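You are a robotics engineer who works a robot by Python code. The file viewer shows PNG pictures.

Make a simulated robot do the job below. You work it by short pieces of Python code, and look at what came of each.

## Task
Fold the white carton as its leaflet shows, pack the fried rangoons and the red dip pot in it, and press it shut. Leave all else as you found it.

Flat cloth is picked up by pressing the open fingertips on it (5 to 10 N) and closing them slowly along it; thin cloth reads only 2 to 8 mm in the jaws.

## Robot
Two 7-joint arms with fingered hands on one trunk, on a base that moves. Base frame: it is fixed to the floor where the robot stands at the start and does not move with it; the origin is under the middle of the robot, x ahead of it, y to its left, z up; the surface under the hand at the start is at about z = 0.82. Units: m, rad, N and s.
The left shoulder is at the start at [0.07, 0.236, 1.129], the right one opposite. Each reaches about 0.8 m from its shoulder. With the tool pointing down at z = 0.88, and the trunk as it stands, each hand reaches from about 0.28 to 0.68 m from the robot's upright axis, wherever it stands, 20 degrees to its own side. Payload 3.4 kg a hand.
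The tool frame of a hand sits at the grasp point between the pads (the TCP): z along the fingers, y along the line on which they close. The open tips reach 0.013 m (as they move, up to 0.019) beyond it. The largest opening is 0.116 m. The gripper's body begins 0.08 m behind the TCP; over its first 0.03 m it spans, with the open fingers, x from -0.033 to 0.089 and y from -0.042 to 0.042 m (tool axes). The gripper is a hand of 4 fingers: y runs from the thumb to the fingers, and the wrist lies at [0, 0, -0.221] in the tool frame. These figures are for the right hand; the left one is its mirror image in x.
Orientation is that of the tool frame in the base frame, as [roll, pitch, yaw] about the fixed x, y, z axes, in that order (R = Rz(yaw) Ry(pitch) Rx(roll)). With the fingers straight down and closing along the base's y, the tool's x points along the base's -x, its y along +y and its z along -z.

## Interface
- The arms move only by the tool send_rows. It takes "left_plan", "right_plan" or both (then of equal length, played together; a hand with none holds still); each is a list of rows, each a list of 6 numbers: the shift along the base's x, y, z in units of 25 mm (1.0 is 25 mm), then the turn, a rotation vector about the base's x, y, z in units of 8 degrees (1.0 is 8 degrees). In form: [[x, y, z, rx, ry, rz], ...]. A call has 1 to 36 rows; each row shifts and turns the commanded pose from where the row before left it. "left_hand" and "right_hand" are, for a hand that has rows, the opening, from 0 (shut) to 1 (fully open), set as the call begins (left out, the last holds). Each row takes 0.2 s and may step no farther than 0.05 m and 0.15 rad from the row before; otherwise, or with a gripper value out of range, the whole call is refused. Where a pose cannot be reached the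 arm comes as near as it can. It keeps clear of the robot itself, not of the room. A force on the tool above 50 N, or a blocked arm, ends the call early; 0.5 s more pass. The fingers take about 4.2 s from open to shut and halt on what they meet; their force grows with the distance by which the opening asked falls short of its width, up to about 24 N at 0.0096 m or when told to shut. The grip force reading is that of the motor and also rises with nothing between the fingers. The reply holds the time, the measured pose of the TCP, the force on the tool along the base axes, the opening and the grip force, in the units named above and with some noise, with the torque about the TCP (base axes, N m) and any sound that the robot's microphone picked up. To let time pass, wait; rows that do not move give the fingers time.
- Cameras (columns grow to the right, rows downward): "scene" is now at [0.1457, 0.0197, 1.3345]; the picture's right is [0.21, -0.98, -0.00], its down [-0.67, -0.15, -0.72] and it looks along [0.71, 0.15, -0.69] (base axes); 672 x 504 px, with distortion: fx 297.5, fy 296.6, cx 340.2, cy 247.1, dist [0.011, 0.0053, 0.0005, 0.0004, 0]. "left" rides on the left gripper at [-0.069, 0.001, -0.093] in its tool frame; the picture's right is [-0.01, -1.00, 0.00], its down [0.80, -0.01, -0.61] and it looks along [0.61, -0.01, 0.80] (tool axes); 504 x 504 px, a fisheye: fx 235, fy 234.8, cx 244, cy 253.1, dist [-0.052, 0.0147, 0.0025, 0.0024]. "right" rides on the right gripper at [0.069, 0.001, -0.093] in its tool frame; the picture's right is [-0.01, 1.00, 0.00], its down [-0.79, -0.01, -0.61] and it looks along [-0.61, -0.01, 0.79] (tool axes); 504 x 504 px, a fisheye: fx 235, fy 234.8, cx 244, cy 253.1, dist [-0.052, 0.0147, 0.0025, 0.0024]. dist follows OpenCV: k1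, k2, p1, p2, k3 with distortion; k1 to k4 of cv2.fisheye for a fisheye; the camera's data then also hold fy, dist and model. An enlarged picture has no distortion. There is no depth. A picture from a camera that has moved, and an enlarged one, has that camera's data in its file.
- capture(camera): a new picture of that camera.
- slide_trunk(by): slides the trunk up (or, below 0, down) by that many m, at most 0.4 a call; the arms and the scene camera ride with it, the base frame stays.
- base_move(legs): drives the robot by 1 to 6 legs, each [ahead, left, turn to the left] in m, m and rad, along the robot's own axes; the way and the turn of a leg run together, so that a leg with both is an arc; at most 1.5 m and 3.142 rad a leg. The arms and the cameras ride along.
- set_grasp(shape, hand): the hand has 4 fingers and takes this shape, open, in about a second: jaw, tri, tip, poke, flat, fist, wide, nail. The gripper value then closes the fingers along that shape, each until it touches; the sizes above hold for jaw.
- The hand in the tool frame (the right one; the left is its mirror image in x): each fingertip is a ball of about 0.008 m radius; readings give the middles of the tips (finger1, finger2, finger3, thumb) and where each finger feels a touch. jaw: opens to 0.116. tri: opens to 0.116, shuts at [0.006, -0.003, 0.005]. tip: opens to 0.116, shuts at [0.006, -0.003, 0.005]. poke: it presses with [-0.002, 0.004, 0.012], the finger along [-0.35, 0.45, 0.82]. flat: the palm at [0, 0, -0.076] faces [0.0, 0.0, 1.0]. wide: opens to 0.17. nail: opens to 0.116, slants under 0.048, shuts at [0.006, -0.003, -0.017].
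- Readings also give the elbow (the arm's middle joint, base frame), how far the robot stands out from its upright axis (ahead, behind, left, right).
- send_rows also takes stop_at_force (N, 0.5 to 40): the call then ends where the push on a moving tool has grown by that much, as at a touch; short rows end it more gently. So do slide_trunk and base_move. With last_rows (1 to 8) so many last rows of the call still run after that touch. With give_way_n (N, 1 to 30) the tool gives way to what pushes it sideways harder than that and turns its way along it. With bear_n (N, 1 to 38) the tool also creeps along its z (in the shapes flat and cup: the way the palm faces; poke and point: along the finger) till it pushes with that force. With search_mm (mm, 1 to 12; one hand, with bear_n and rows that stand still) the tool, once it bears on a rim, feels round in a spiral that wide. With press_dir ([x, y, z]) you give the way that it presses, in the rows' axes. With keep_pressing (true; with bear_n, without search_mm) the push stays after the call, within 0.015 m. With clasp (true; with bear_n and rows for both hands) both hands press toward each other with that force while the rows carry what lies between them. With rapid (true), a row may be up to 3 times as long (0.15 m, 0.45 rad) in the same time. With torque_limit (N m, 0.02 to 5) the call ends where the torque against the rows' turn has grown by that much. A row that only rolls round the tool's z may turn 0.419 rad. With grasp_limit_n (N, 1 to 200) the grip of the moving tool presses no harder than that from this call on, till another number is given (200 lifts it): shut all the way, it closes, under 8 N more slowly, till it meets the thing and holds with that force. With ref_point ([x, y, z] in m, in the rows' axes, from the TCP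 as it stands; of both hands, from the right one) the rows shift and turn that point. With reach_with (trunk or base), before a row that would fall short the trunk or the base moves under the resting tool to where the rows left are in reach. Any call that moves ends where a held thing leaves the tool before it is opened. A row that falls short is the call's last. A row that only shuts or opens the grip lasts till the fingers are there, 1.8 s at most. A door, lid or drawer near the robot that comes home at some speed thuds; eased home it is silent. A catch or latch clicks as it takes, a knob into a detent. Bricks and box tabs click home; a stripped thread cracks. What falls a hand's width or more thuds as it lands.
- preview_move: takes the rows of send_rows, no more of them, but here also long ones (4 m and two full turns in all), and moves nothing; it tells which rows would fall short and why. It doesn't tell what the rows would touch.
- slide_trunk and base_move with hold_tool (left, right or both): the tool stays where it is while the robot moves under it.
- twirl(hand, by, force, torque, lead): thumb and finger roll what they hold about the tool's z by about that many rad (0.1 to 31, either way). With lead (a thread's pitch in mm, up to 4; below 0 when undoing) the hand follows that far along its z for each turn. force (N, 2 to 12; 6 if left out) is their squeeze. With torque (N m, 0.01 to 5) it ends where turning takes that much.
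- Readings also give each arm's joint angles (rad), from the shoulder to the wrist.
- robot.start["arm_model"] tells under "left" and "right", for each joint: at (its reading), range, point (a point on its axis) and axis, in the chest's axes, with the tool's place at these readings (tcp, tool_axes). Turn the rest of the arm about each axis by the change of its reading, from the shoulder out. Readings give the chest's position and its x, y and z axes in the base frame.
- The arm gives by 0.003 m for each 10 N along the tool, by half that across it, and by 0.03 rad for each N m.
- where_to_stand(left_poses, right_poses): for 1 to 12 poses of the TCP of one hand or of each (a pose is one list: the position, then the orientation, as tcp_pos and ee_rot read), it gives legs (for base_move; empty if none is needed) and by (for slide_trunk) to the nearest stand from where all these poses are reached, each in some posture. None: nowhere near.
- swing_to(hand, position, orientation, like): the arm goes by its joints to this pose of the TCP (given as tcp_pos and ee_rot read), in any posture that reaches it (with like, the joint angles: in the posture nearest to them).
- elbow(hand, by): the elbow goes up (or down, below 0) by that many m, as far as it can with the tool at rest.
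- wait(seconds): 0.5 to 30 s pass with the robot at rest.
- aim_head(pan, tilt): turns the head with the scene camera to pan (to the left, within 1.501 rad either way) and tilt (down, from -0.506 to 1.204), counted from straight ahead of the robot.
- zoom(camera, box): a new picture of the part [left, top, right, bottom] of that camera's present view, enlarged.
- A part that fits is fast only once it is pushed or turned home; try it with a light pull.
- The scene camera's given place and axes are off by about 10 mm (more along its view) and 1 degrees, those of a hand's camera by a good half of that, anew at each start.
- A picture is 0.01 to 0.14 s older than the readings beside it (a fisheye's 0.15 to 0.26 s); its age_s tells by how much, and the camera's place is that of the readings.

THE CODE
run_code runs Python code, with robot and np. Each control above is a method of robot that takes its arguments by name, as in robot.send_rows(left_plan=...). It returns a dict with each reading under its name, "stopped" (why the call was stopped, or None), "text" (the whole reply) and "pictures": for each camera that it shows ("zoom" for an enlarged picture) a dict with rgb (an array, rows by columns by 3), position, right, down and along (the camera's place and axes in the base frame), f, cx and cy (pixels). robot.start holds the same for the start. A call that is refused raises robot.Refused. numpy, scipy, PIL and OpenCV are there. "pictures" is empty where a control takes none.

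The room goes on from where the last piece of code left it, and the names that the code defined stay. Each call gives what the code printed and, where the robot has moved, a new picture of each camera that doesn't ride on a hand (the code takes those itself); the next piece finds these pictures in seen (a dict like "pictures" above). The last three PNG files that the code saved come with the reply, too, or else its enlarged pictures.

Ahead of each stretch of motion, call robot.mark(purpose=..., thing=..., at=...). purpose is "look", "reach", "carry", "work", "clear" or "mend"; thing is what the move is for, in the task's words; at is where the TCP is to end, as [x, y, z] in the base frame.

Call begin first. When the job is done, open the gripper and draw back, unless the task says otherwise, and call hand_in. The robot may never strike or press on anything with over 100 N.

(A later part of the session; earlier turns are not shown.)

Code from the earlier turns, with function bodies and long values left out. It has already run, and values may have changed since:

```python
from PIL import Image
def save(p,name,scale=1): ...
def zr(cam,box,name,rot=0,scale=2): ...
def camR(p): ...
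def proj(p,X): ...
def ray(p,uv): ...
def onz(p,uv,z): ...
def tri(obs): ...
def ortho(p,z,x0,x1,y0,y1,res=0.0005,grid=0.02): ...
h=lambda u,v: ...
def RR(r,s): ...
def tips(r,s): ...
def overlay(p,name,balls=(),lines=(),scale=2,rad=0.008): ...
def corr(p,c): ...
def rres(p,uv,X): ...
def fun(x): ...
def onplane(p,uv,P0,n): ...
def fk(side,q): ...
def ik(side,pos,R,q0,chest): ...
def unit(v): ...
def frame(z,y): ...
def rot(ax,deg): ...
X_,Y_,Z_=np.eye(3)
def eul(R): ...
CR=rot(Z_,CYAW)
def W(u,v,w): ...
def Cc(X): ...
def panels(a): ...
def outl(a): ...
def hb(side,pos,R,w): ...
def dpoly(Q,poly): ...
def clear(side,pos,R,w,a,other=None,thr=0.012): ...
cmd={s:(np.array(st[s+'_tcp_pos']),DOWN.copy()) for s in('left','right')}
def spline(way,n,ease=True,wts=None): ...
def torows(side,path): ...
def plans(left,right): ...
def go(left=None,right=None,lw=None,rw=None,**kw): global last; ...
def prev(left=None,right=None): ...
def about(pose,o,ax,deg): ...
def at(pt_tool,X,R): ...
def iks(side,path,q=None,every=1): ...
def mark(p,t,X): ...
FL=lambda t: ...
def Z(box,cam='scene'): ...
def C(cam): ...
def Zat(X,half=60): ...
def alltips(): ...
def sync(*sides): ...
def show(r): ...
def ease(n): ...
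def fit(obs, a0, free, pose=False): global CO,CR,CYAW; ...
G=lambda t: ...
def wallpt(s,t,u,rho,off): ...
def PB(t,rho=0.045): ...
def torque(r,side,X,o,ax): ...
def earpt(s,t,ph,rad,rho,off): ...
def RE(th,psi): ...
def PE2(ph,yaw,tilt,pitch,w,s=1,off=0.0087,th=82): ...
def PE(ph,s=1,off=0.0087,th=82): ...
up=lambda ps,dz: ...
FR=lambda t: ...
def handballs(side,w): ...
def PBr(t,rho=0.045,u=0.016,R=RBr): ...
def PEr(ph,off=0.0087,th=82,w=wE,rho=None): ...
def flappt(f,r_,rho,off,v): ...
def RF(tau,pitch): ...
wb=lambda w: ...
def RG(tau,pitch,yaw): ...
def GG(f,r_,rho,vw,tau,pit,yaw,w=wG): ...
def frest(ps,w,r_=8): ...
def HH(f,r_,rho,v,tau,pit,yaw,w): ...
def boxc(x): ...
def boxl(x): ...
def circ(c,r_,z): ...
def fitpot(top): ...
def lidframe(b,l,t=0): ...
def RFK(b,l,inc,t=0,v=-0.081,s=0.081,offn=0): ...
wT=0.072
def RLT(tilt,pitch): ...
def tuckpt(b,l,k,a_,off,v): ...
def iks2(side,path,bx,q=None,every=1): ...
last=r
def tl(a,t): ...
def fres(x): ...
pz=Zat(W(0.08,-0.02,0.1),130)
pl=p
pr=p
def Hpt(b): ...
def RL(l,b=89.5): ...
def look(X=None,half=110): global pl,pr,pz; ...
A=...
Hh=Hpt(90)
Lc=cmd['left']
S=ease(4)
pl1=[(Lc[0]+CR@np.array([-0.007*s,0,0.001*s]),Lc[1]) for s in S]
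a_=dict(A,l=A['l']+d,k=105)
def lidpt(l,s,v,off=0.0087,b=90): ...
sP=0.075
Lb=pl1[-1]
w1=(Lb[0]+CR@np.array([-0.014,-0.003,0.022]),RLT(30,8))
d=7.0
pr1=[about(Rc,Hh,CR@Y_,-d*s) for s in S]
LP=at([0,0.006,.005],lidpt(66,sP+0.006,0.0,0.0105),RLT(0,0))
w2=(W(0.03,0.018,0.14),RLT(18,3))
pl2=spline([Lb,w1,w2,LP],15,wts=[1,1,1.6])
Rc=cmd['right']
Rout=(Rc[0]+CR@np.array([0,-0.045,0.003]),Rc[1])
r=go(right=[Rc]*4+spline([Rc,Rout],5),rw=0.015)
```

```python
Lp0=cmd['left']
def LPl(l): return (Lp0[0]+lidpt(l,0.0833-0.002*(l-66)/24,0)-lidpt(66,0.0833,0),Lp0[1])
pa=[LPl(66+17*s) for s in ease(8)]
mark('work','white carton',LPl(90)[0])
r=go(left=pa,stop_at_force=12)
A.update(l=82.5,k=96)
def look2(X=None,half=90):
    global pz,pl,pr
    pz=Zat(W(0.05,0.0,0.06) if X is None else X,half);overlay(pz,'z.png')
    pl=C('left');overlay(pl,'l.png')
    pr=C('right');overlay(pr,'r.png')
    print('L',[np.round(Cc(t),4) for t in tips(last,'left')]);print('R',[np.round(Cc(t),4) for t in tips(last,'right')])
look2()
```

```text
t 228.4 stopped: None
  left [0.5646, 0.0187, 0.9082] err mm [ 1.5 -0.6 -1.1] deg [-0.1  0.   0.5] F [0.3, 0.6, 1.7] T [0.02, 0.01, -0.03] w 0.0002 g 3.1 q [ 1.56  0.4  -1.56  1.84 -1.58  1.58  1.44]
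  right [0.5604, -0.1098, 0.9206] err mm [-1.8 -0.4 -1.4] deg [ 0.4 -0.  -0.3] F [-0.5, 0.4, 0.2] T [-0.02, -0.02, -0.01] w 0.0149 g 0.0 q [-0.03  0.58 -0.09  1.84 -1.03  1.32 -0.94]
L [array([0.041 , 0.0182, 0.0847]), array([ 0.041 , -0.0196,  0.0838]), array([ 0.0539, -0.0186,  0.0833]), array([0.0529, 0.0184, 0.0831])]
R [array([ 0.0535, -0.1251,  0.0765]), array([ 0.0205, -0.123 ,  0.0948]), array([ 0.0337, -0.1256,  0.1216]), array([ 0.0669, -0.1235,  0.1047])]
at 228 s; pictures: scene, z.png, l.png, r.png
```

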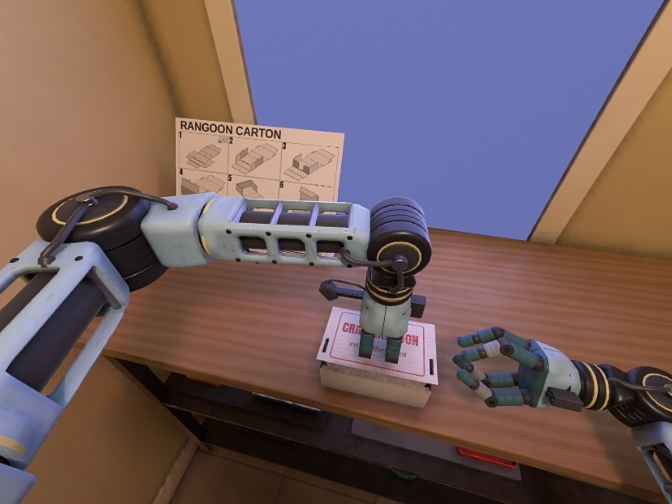

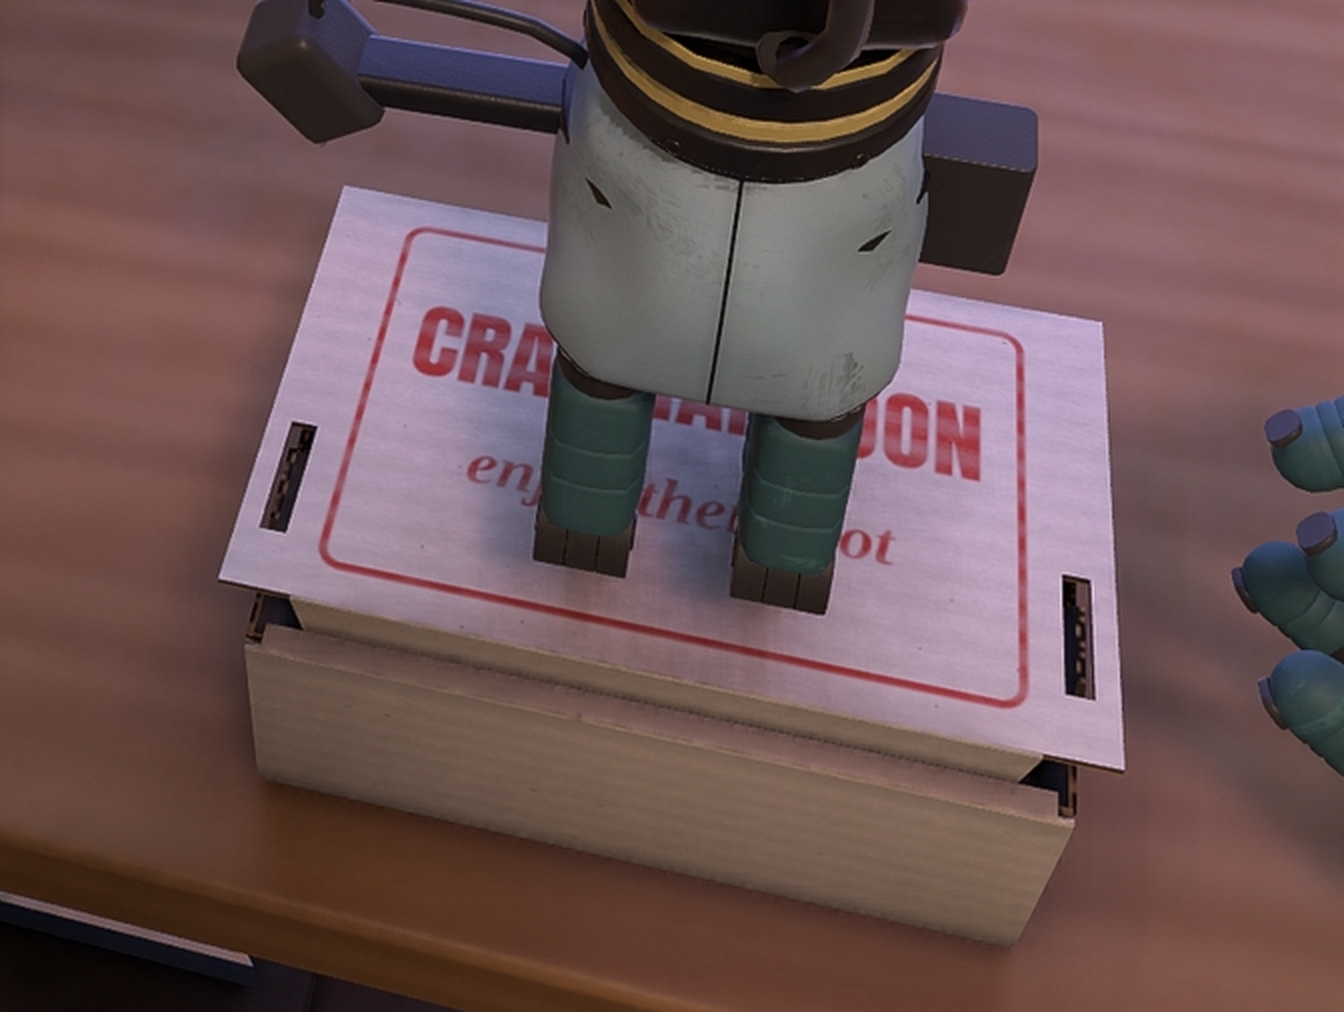

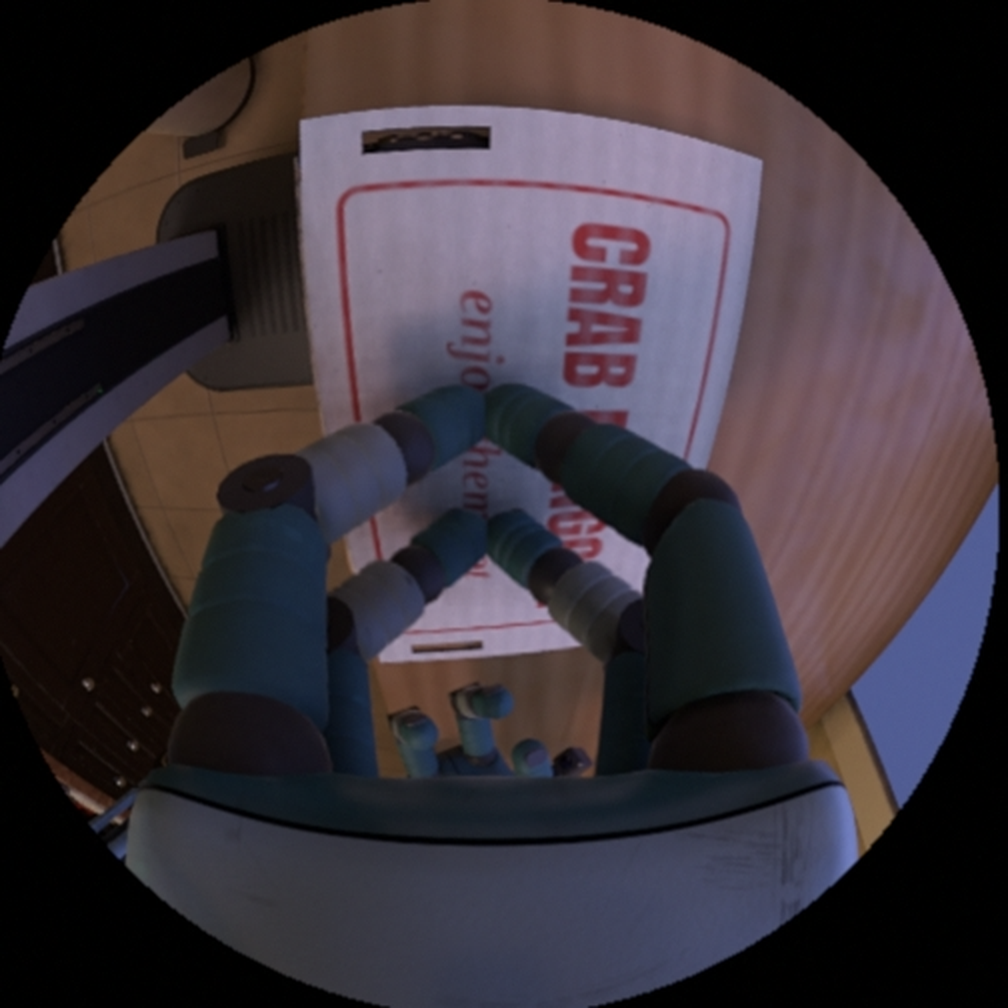

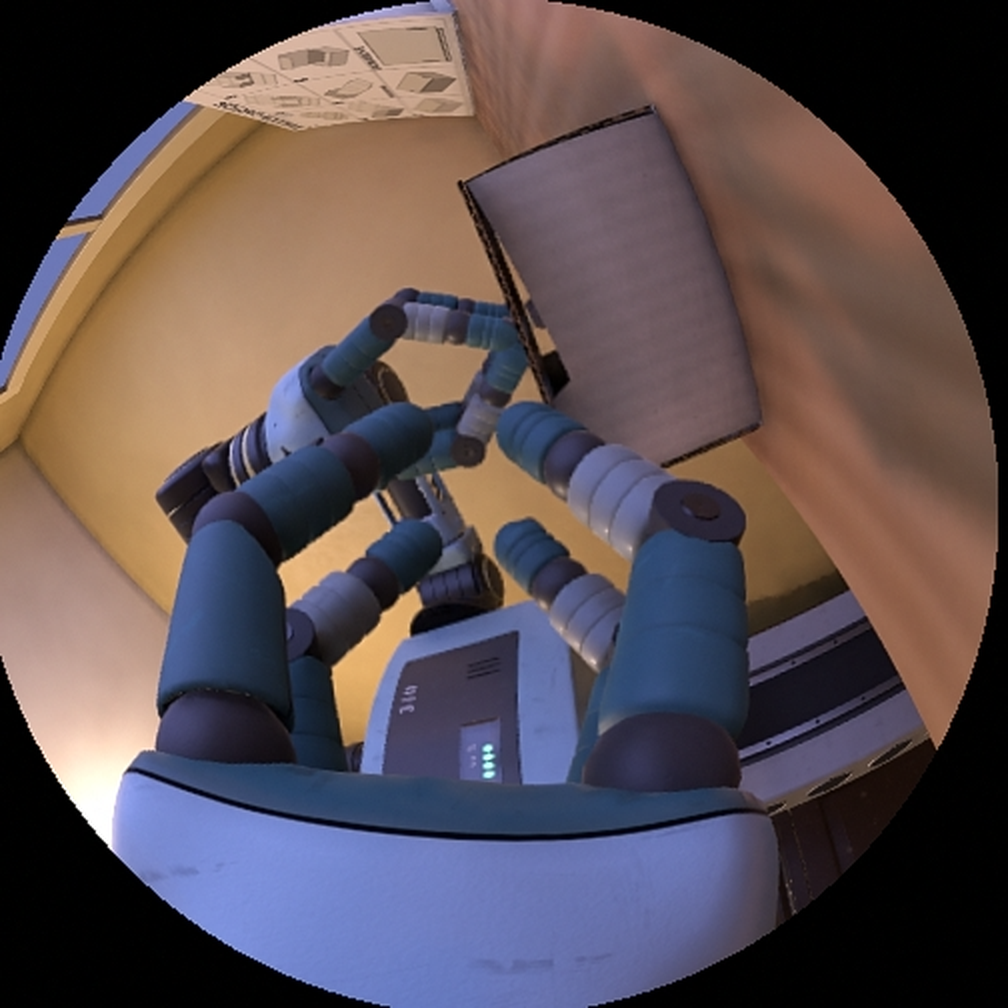

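```python
c=cmd['left'];e=(c[0]+CR@np.array([-0.001,0,-0.019]),c[1])
mark('work','white carton',LPl(90)[0])
r=go(left=spline([c,e],8,ease=False),stop_at_force=15)
print(r['text'][-600:])
look2()
```

```text
t 230.5 stopped: stopped in row 8 (left hand): the force on the tool changed by as much as was asked; the commanded pose now lies on the row's line, as far along as the tool got
  left [0.565, 0.02, 0.8977] err mm [0. 0. 0.] deg [0. 0. 0.] F [1.2, 0.0, 2.8] T [-0.04, 0.01, -0.04] w 0.0002 g 23.9 q [ 1.55  0.4  -1.57  1.84 -1.6   1.56  1.44]
  right [0.5607, -0.1098, 0.9206] err mm [-1.5 -0.4 -1.4] deg [ 0.4 -0.  -0.3] F [0.3, -0.4, -0.2] T [0.0, 0.02, 0.0] w 0.0149 g 0.0 q [-0.03  0.58 -0.09  1.84 -1.03  1.32 -0.94]
   heard : click, click, click
   stopped in row 8 (left hand) : the force on the tool changed by as much as was asked; the commanded pose now lies on the row's line, as far along as the tool got
1.03, 1.323, -0.937]
right_elbow: [0.2544, -0.3825, 0.8991]
left joints allow a turn about the tool's z of: [4.363, -1.571]
trunk travel left (down, up): [-0.637, 0.303]
robot x, y, heading: [0.1601, -0.0022, 0.0]
stands out: [0.485, 0.263, 0.368, 0.454]
chest position: [0.1634, -0.0005, 1.1291]
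chest axes: [[1.0, 0.0022, -0.0022], [-0.0022, 1.0, 0.0008], [0.0022, -0.0008, 1.0]]
head pan, tilt: [0.215, 0.759]
heard: click, click, click
stopped in row 8 (left hand): the force on the tool changed by as much as was asked; the commanded pose now lies on the row's line, as far along as the tool got
L [array([0.0422, 0.0198, 0.0734]), array([ 0.0424, -0.0185,  0.074 ]), array([ 0.0525, -0.0176,  0.0736]), array([0.0505, 0.0197, 0.0737])]
R [array([ 0.0538, -0.1251,  0.0765]), array([ 0.0208, -0.123 ,  0.0948]), array([ 0.034 , -0.1256,  0.1216]), array([ 0.0672, -0.1235,  0.1047])]
at 230 s; pictures: scene, z.png, l.png, r.png
```

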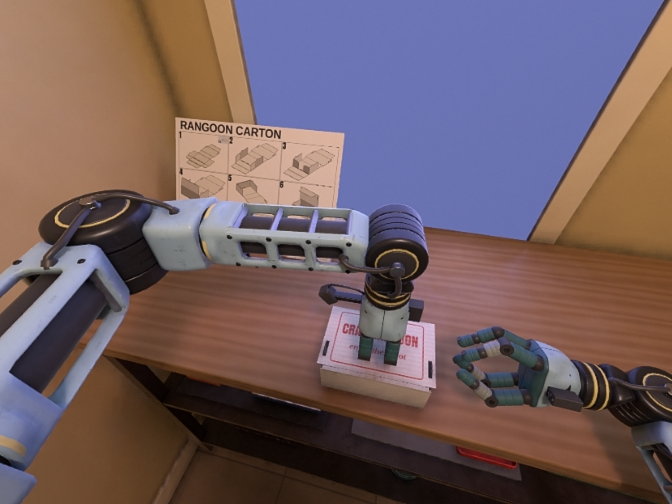

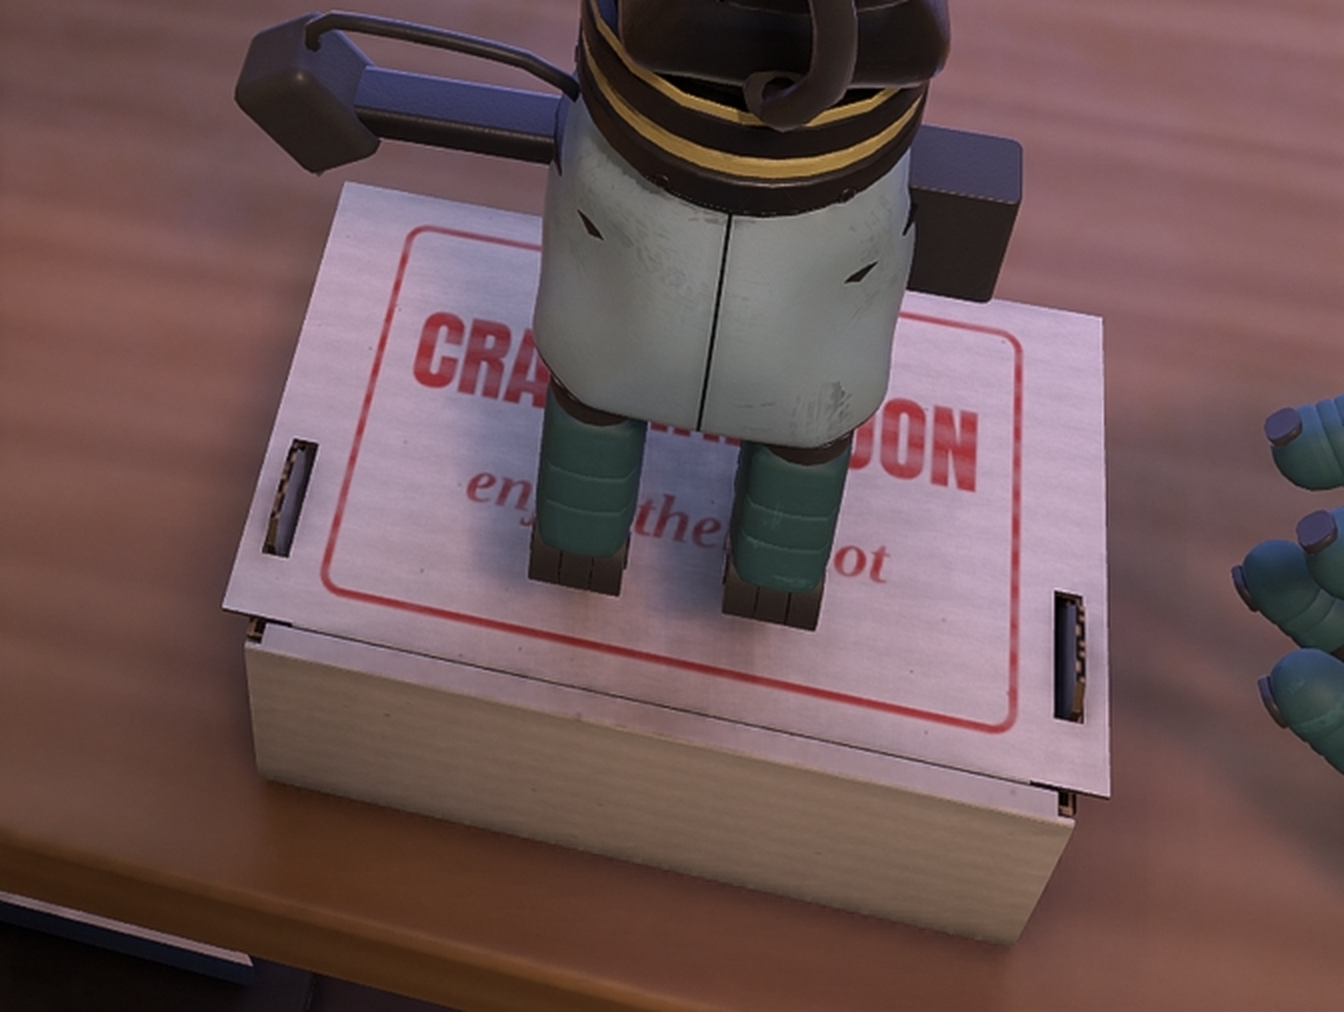

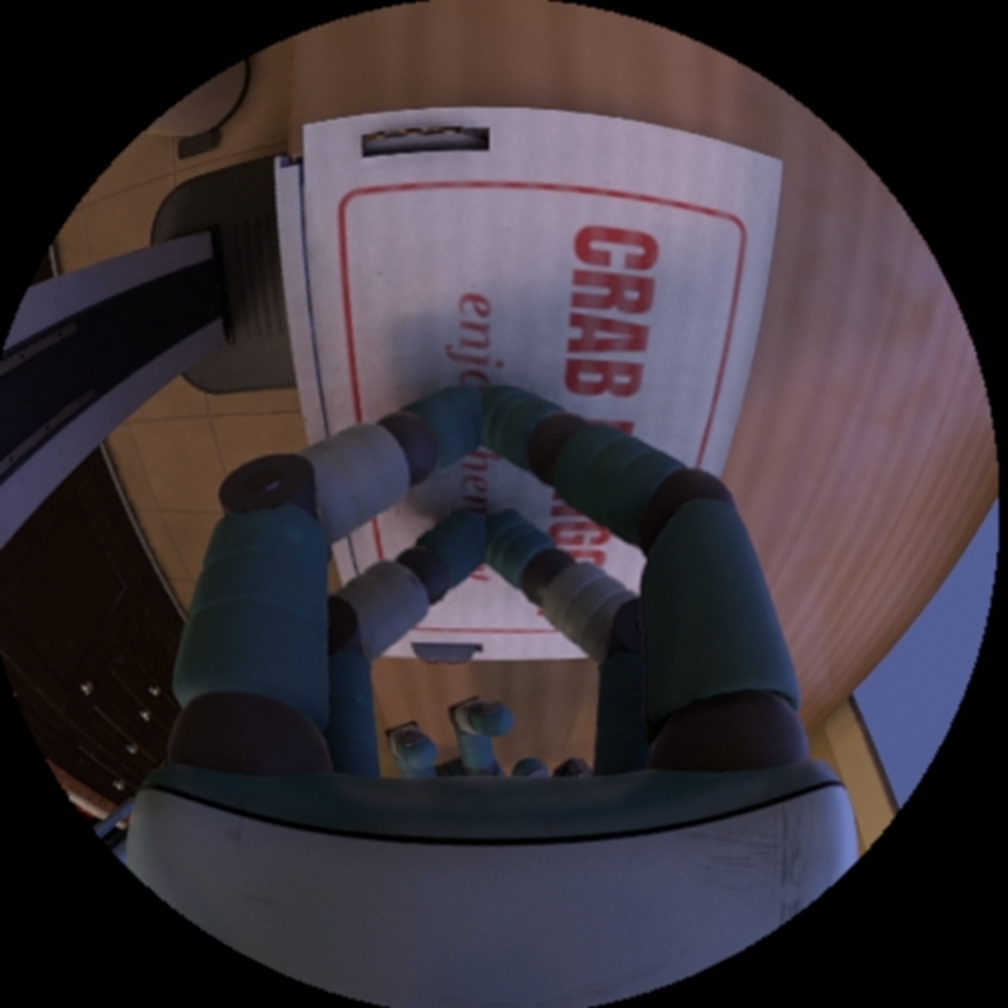

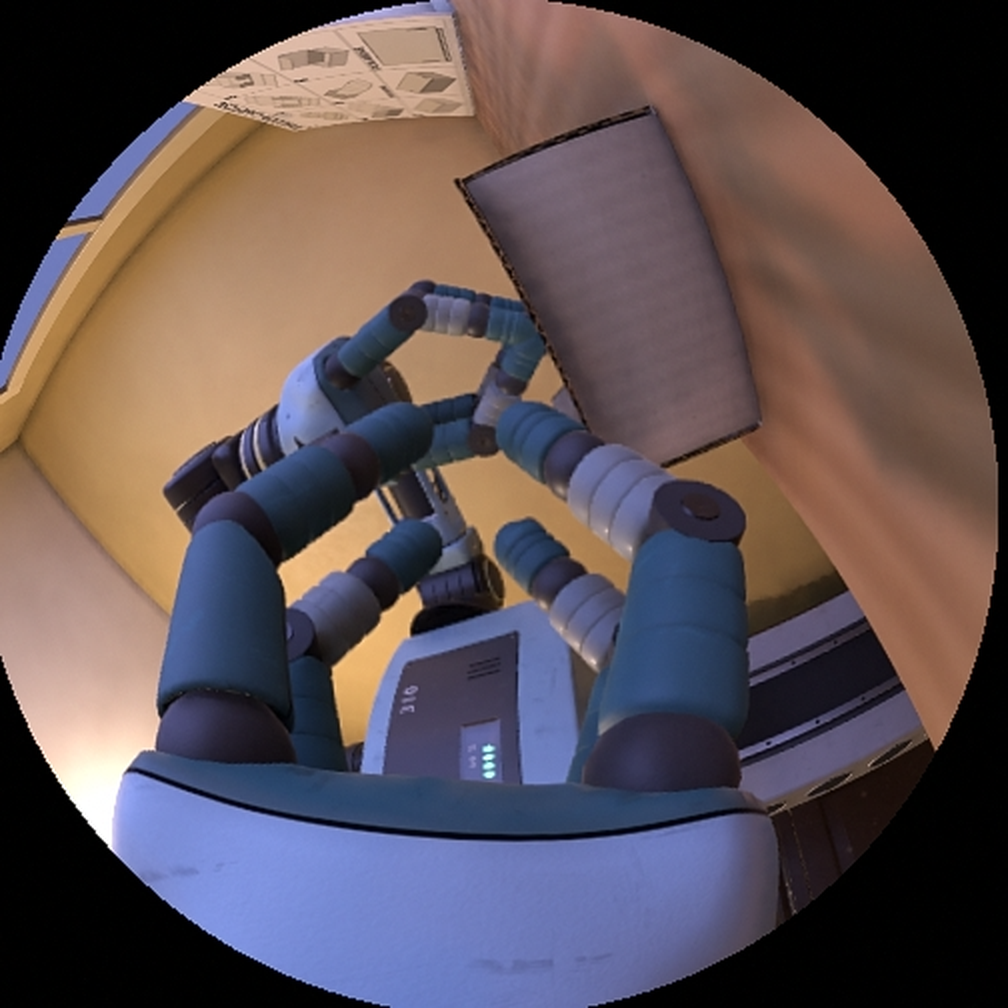

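```python
c=cmd['left'];Le=(np.array([0.54,0.20,1.0]),RLT(8,0))
pl_=spline([c,(c[0]+[0,0.008,0.04],c[1]),Le],18)
c=cmd['right'];Re=(c[0]+[-0.02,-0.08,0.07],c[1])
pr_=spline([c,Re],18)
prev(pl_,pr_)
mark('clear','white carton',Le[0])
r=go(left=pl_,right=pr_,lw=0.10,rw=0.10)
look2()
```

```text
every row is in reach
left fingertips at the last pose, as now bent (base frame): [[0.533, 0.218, 0.995], [0.533, 0.18, 1.0], [0.542, 0.18, 1.0], [0.542, 0.218, 0.995]]
right fingertips at the last pose, as now bent (base frame): [[0.549, -0.184, 0.967], [0.516, -0.182, 0.985], [0.53, -0.184, 1.012], [0.562, -0.183, 0.995]]
t 235.5 stopped: None
  left [0.5382, 0.1982, 1.0003] err mm [-1.8 -1.8  0.3] deg [ 0.5  0.  -0.1] F [0.6, 0.2, 0.4] T [-0.03, -0.01, -0.01] w 0.1 g 0.0 q [ 1.6   1.13 -1.29  2.18 -1.32  1.7   1.08]
  right [0.5408, -0.1881, 0.9889] err mm [-1.4  1.3 -3.1] deg [ 0.4 -0.  -0.3] F [0.1, 0.6, -0.3] T [0.0, -0.02, -0.01] w 0.0994 g 0.0 q [-0.13  0.74  0.19  1.94 -0.83  1.44 -0.82]
L [array([-0.037 ,  0.1967,  0.1733]), array([-0.0384,  0.1597,  0.1769]), array([0.0788, 0.1593, 0.1764]), array([0.0784, 0.1965, 0.1718])]
R [array([ 0.0149, -0.2029,  0.1073]), array([-0.0194, -0.2014,  0.125 ]), array([ 0.0352, -0.2032,  0.2284]), array([ 0.0679, -0.2037,  0.2107])]
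at 236 s; pictures: scene, z.png, l.png, r.png
```

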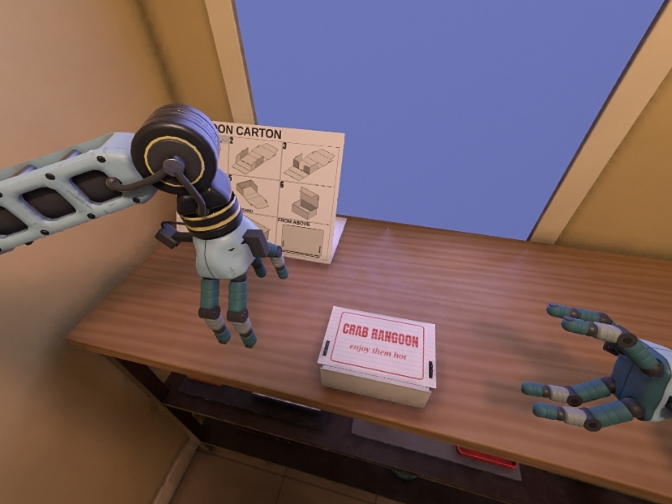

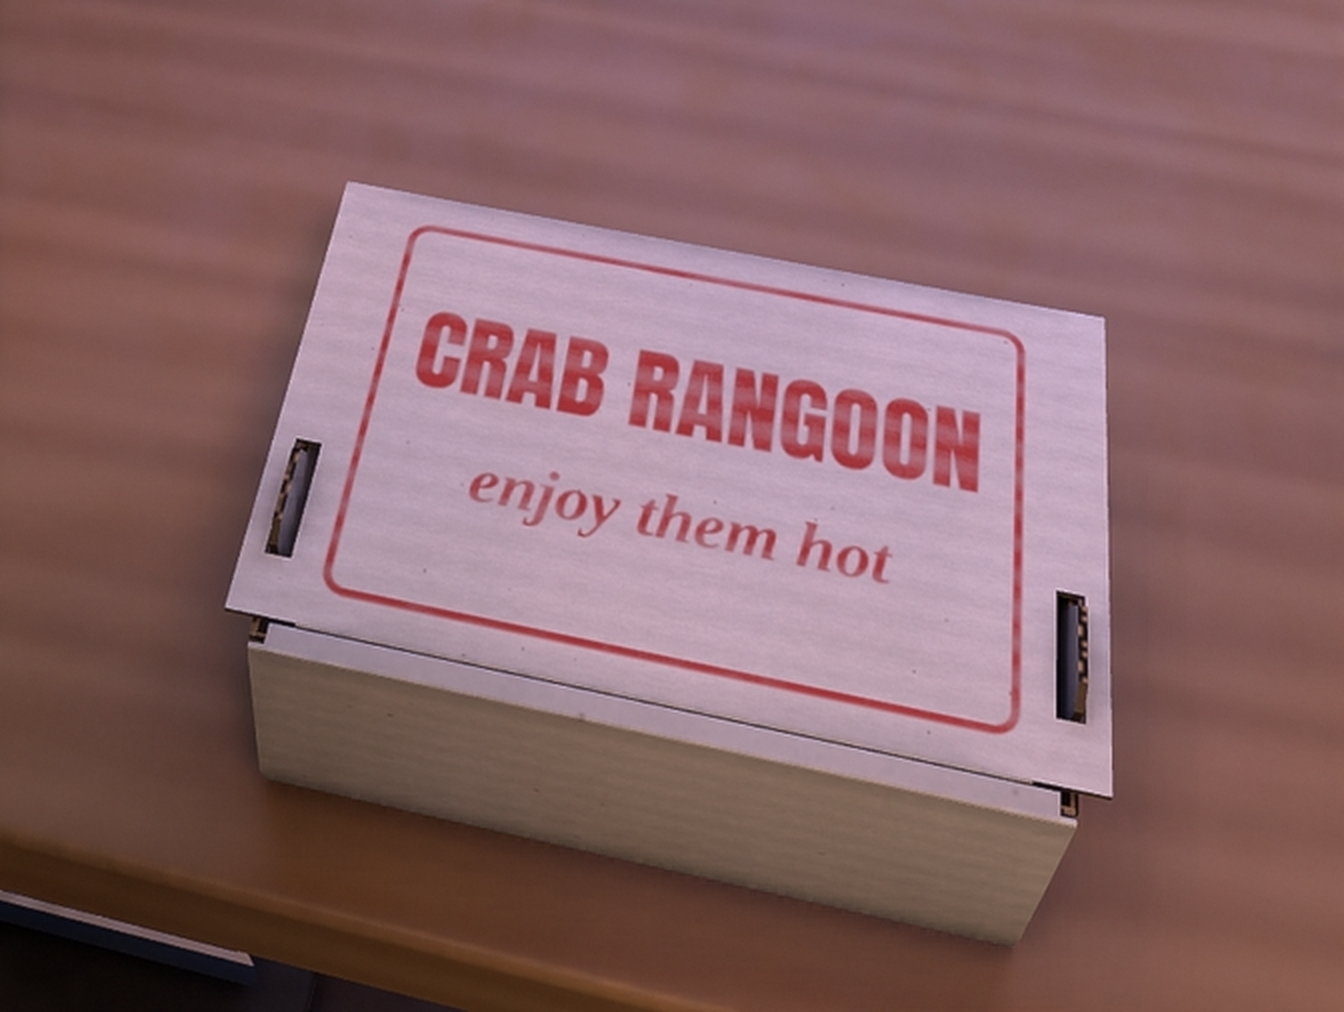

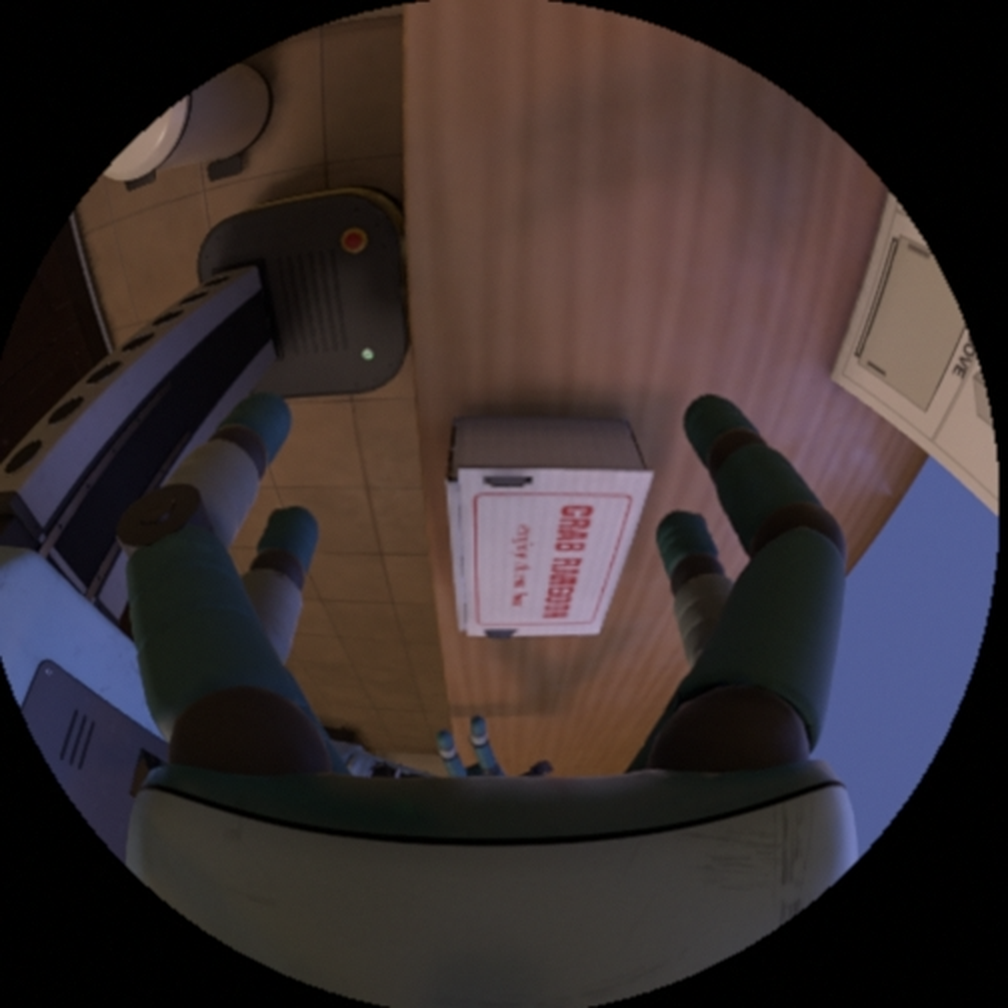

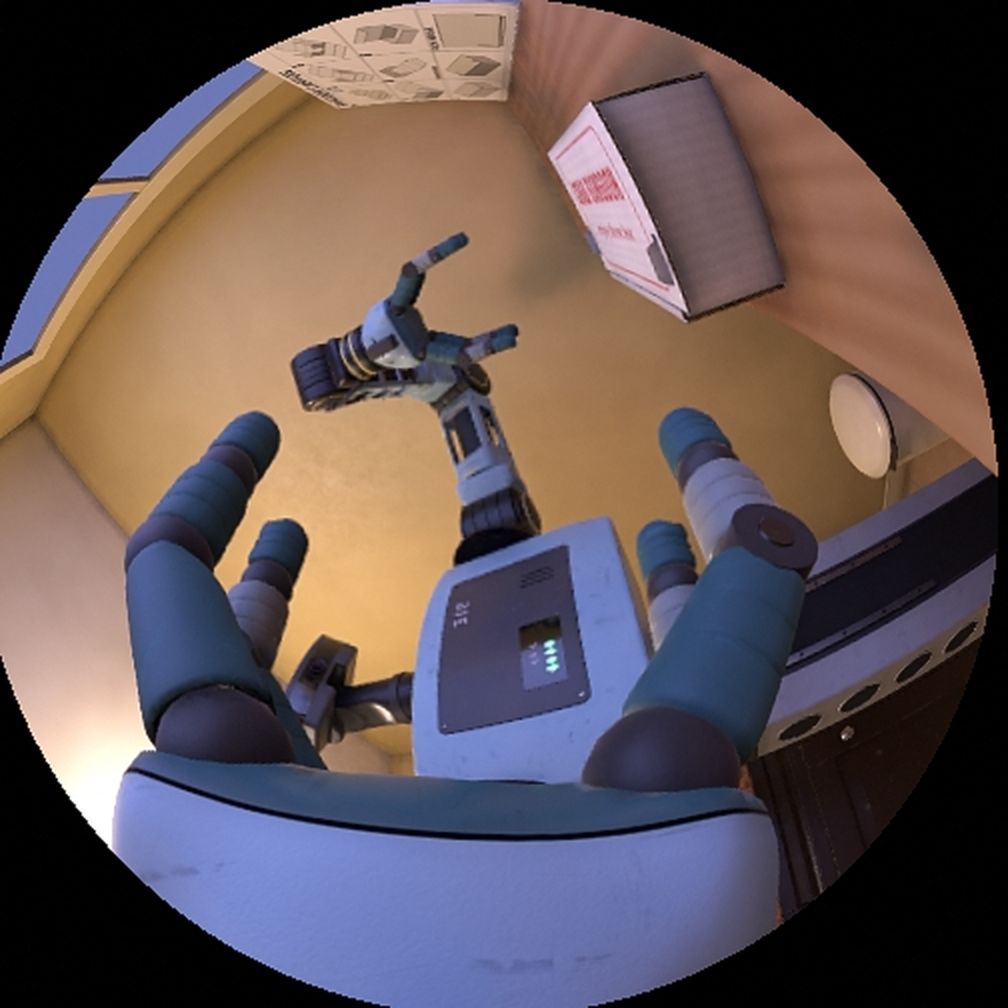

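```python
r=robot.wait(seconds=3);last=r;print(r.get('heard'))
overlay(Zat(W(0.05,0,0.06),90),'z.png')
overlay(Z([215,165,350,266]),'leaf.png')
Image.fromarray(np.asarray(robot.start['pictures']['scene']['rgb'])).resize((1344,1008)).save('start.png')
```

```text
None
at 238 s; pictures: scene, z.png, leaf.png, start.png
```

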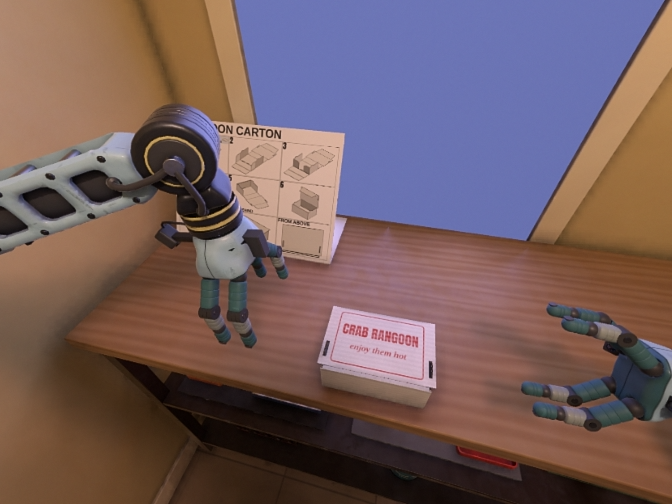

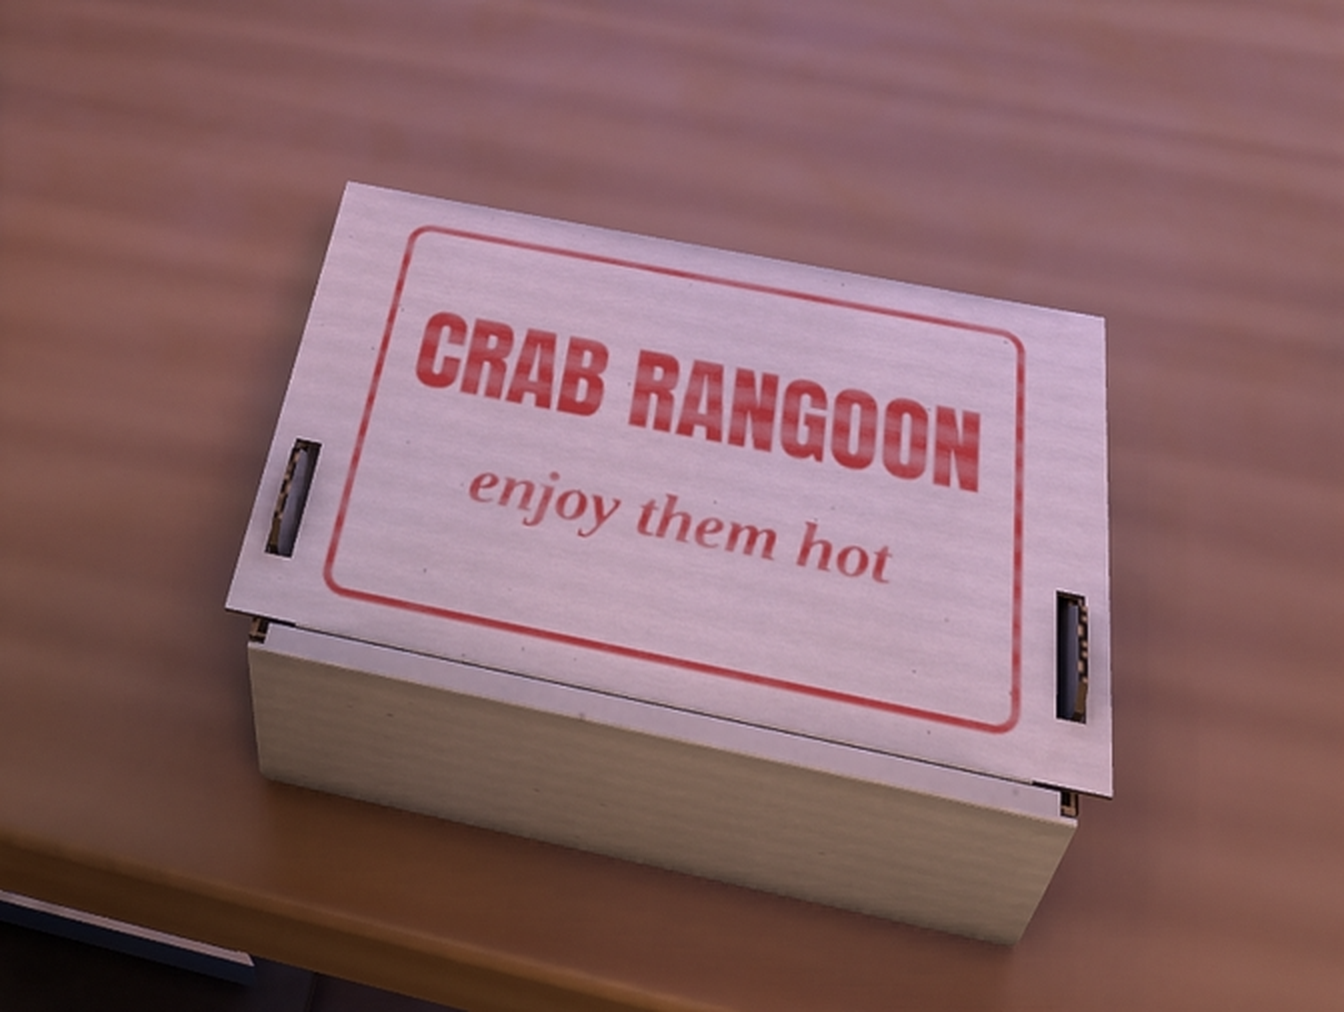

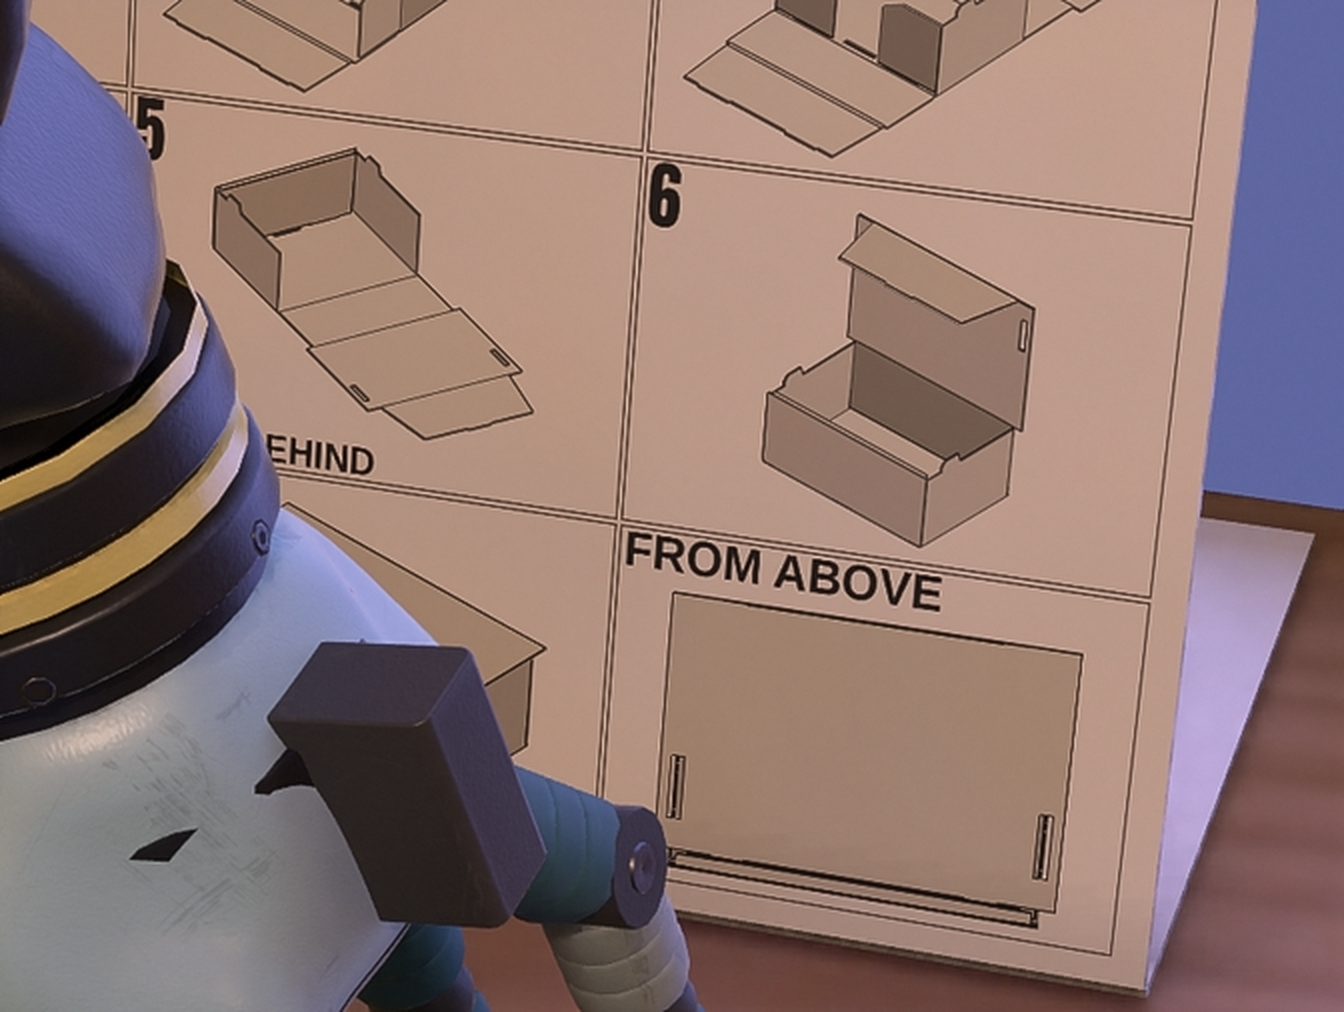

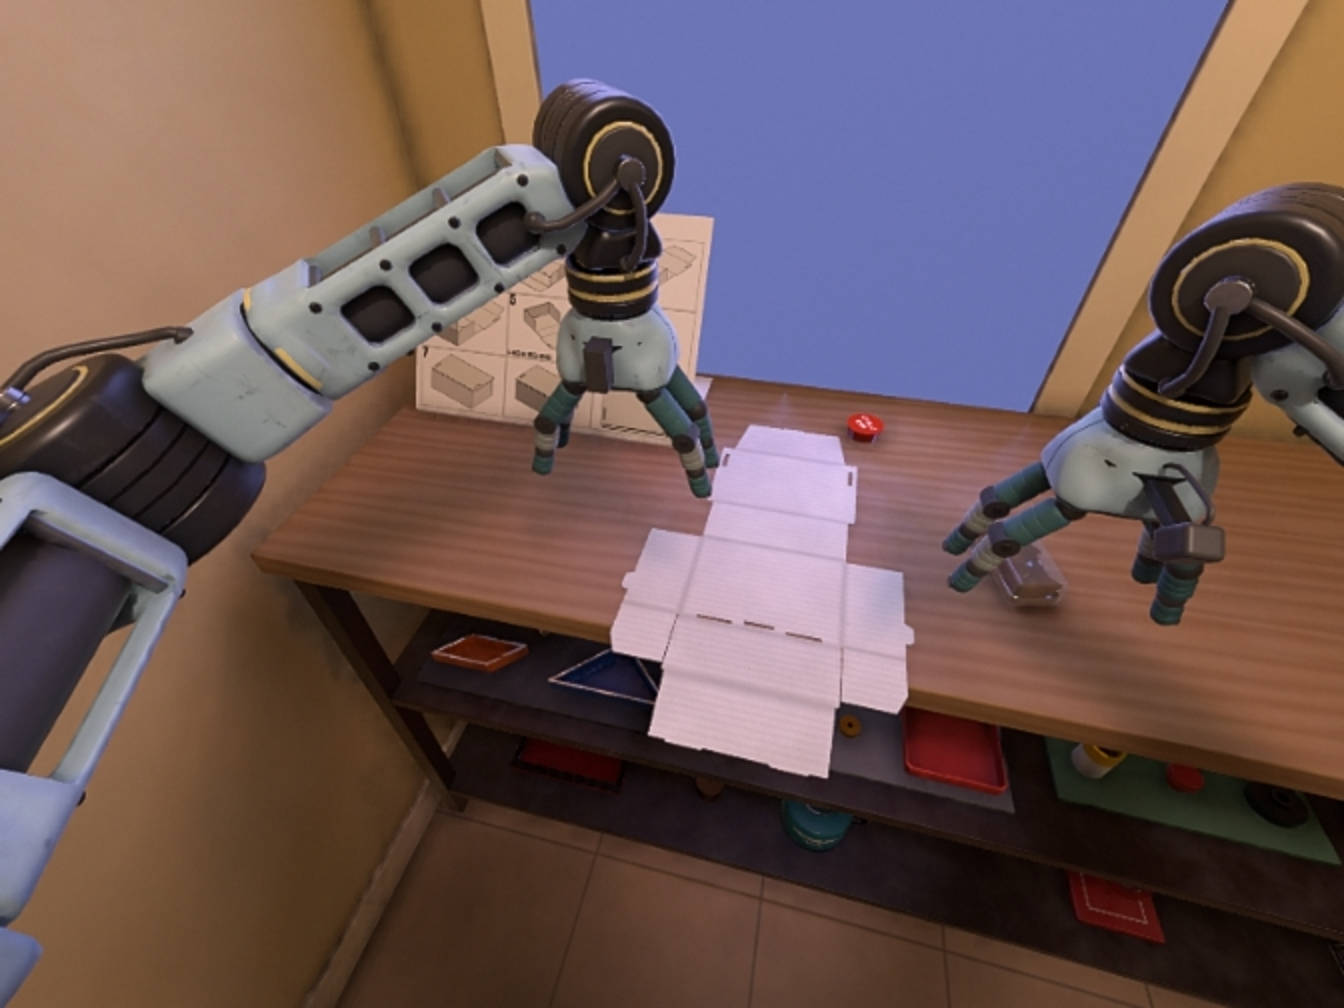

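Request:
hand_in()

```text
Handed in.
```

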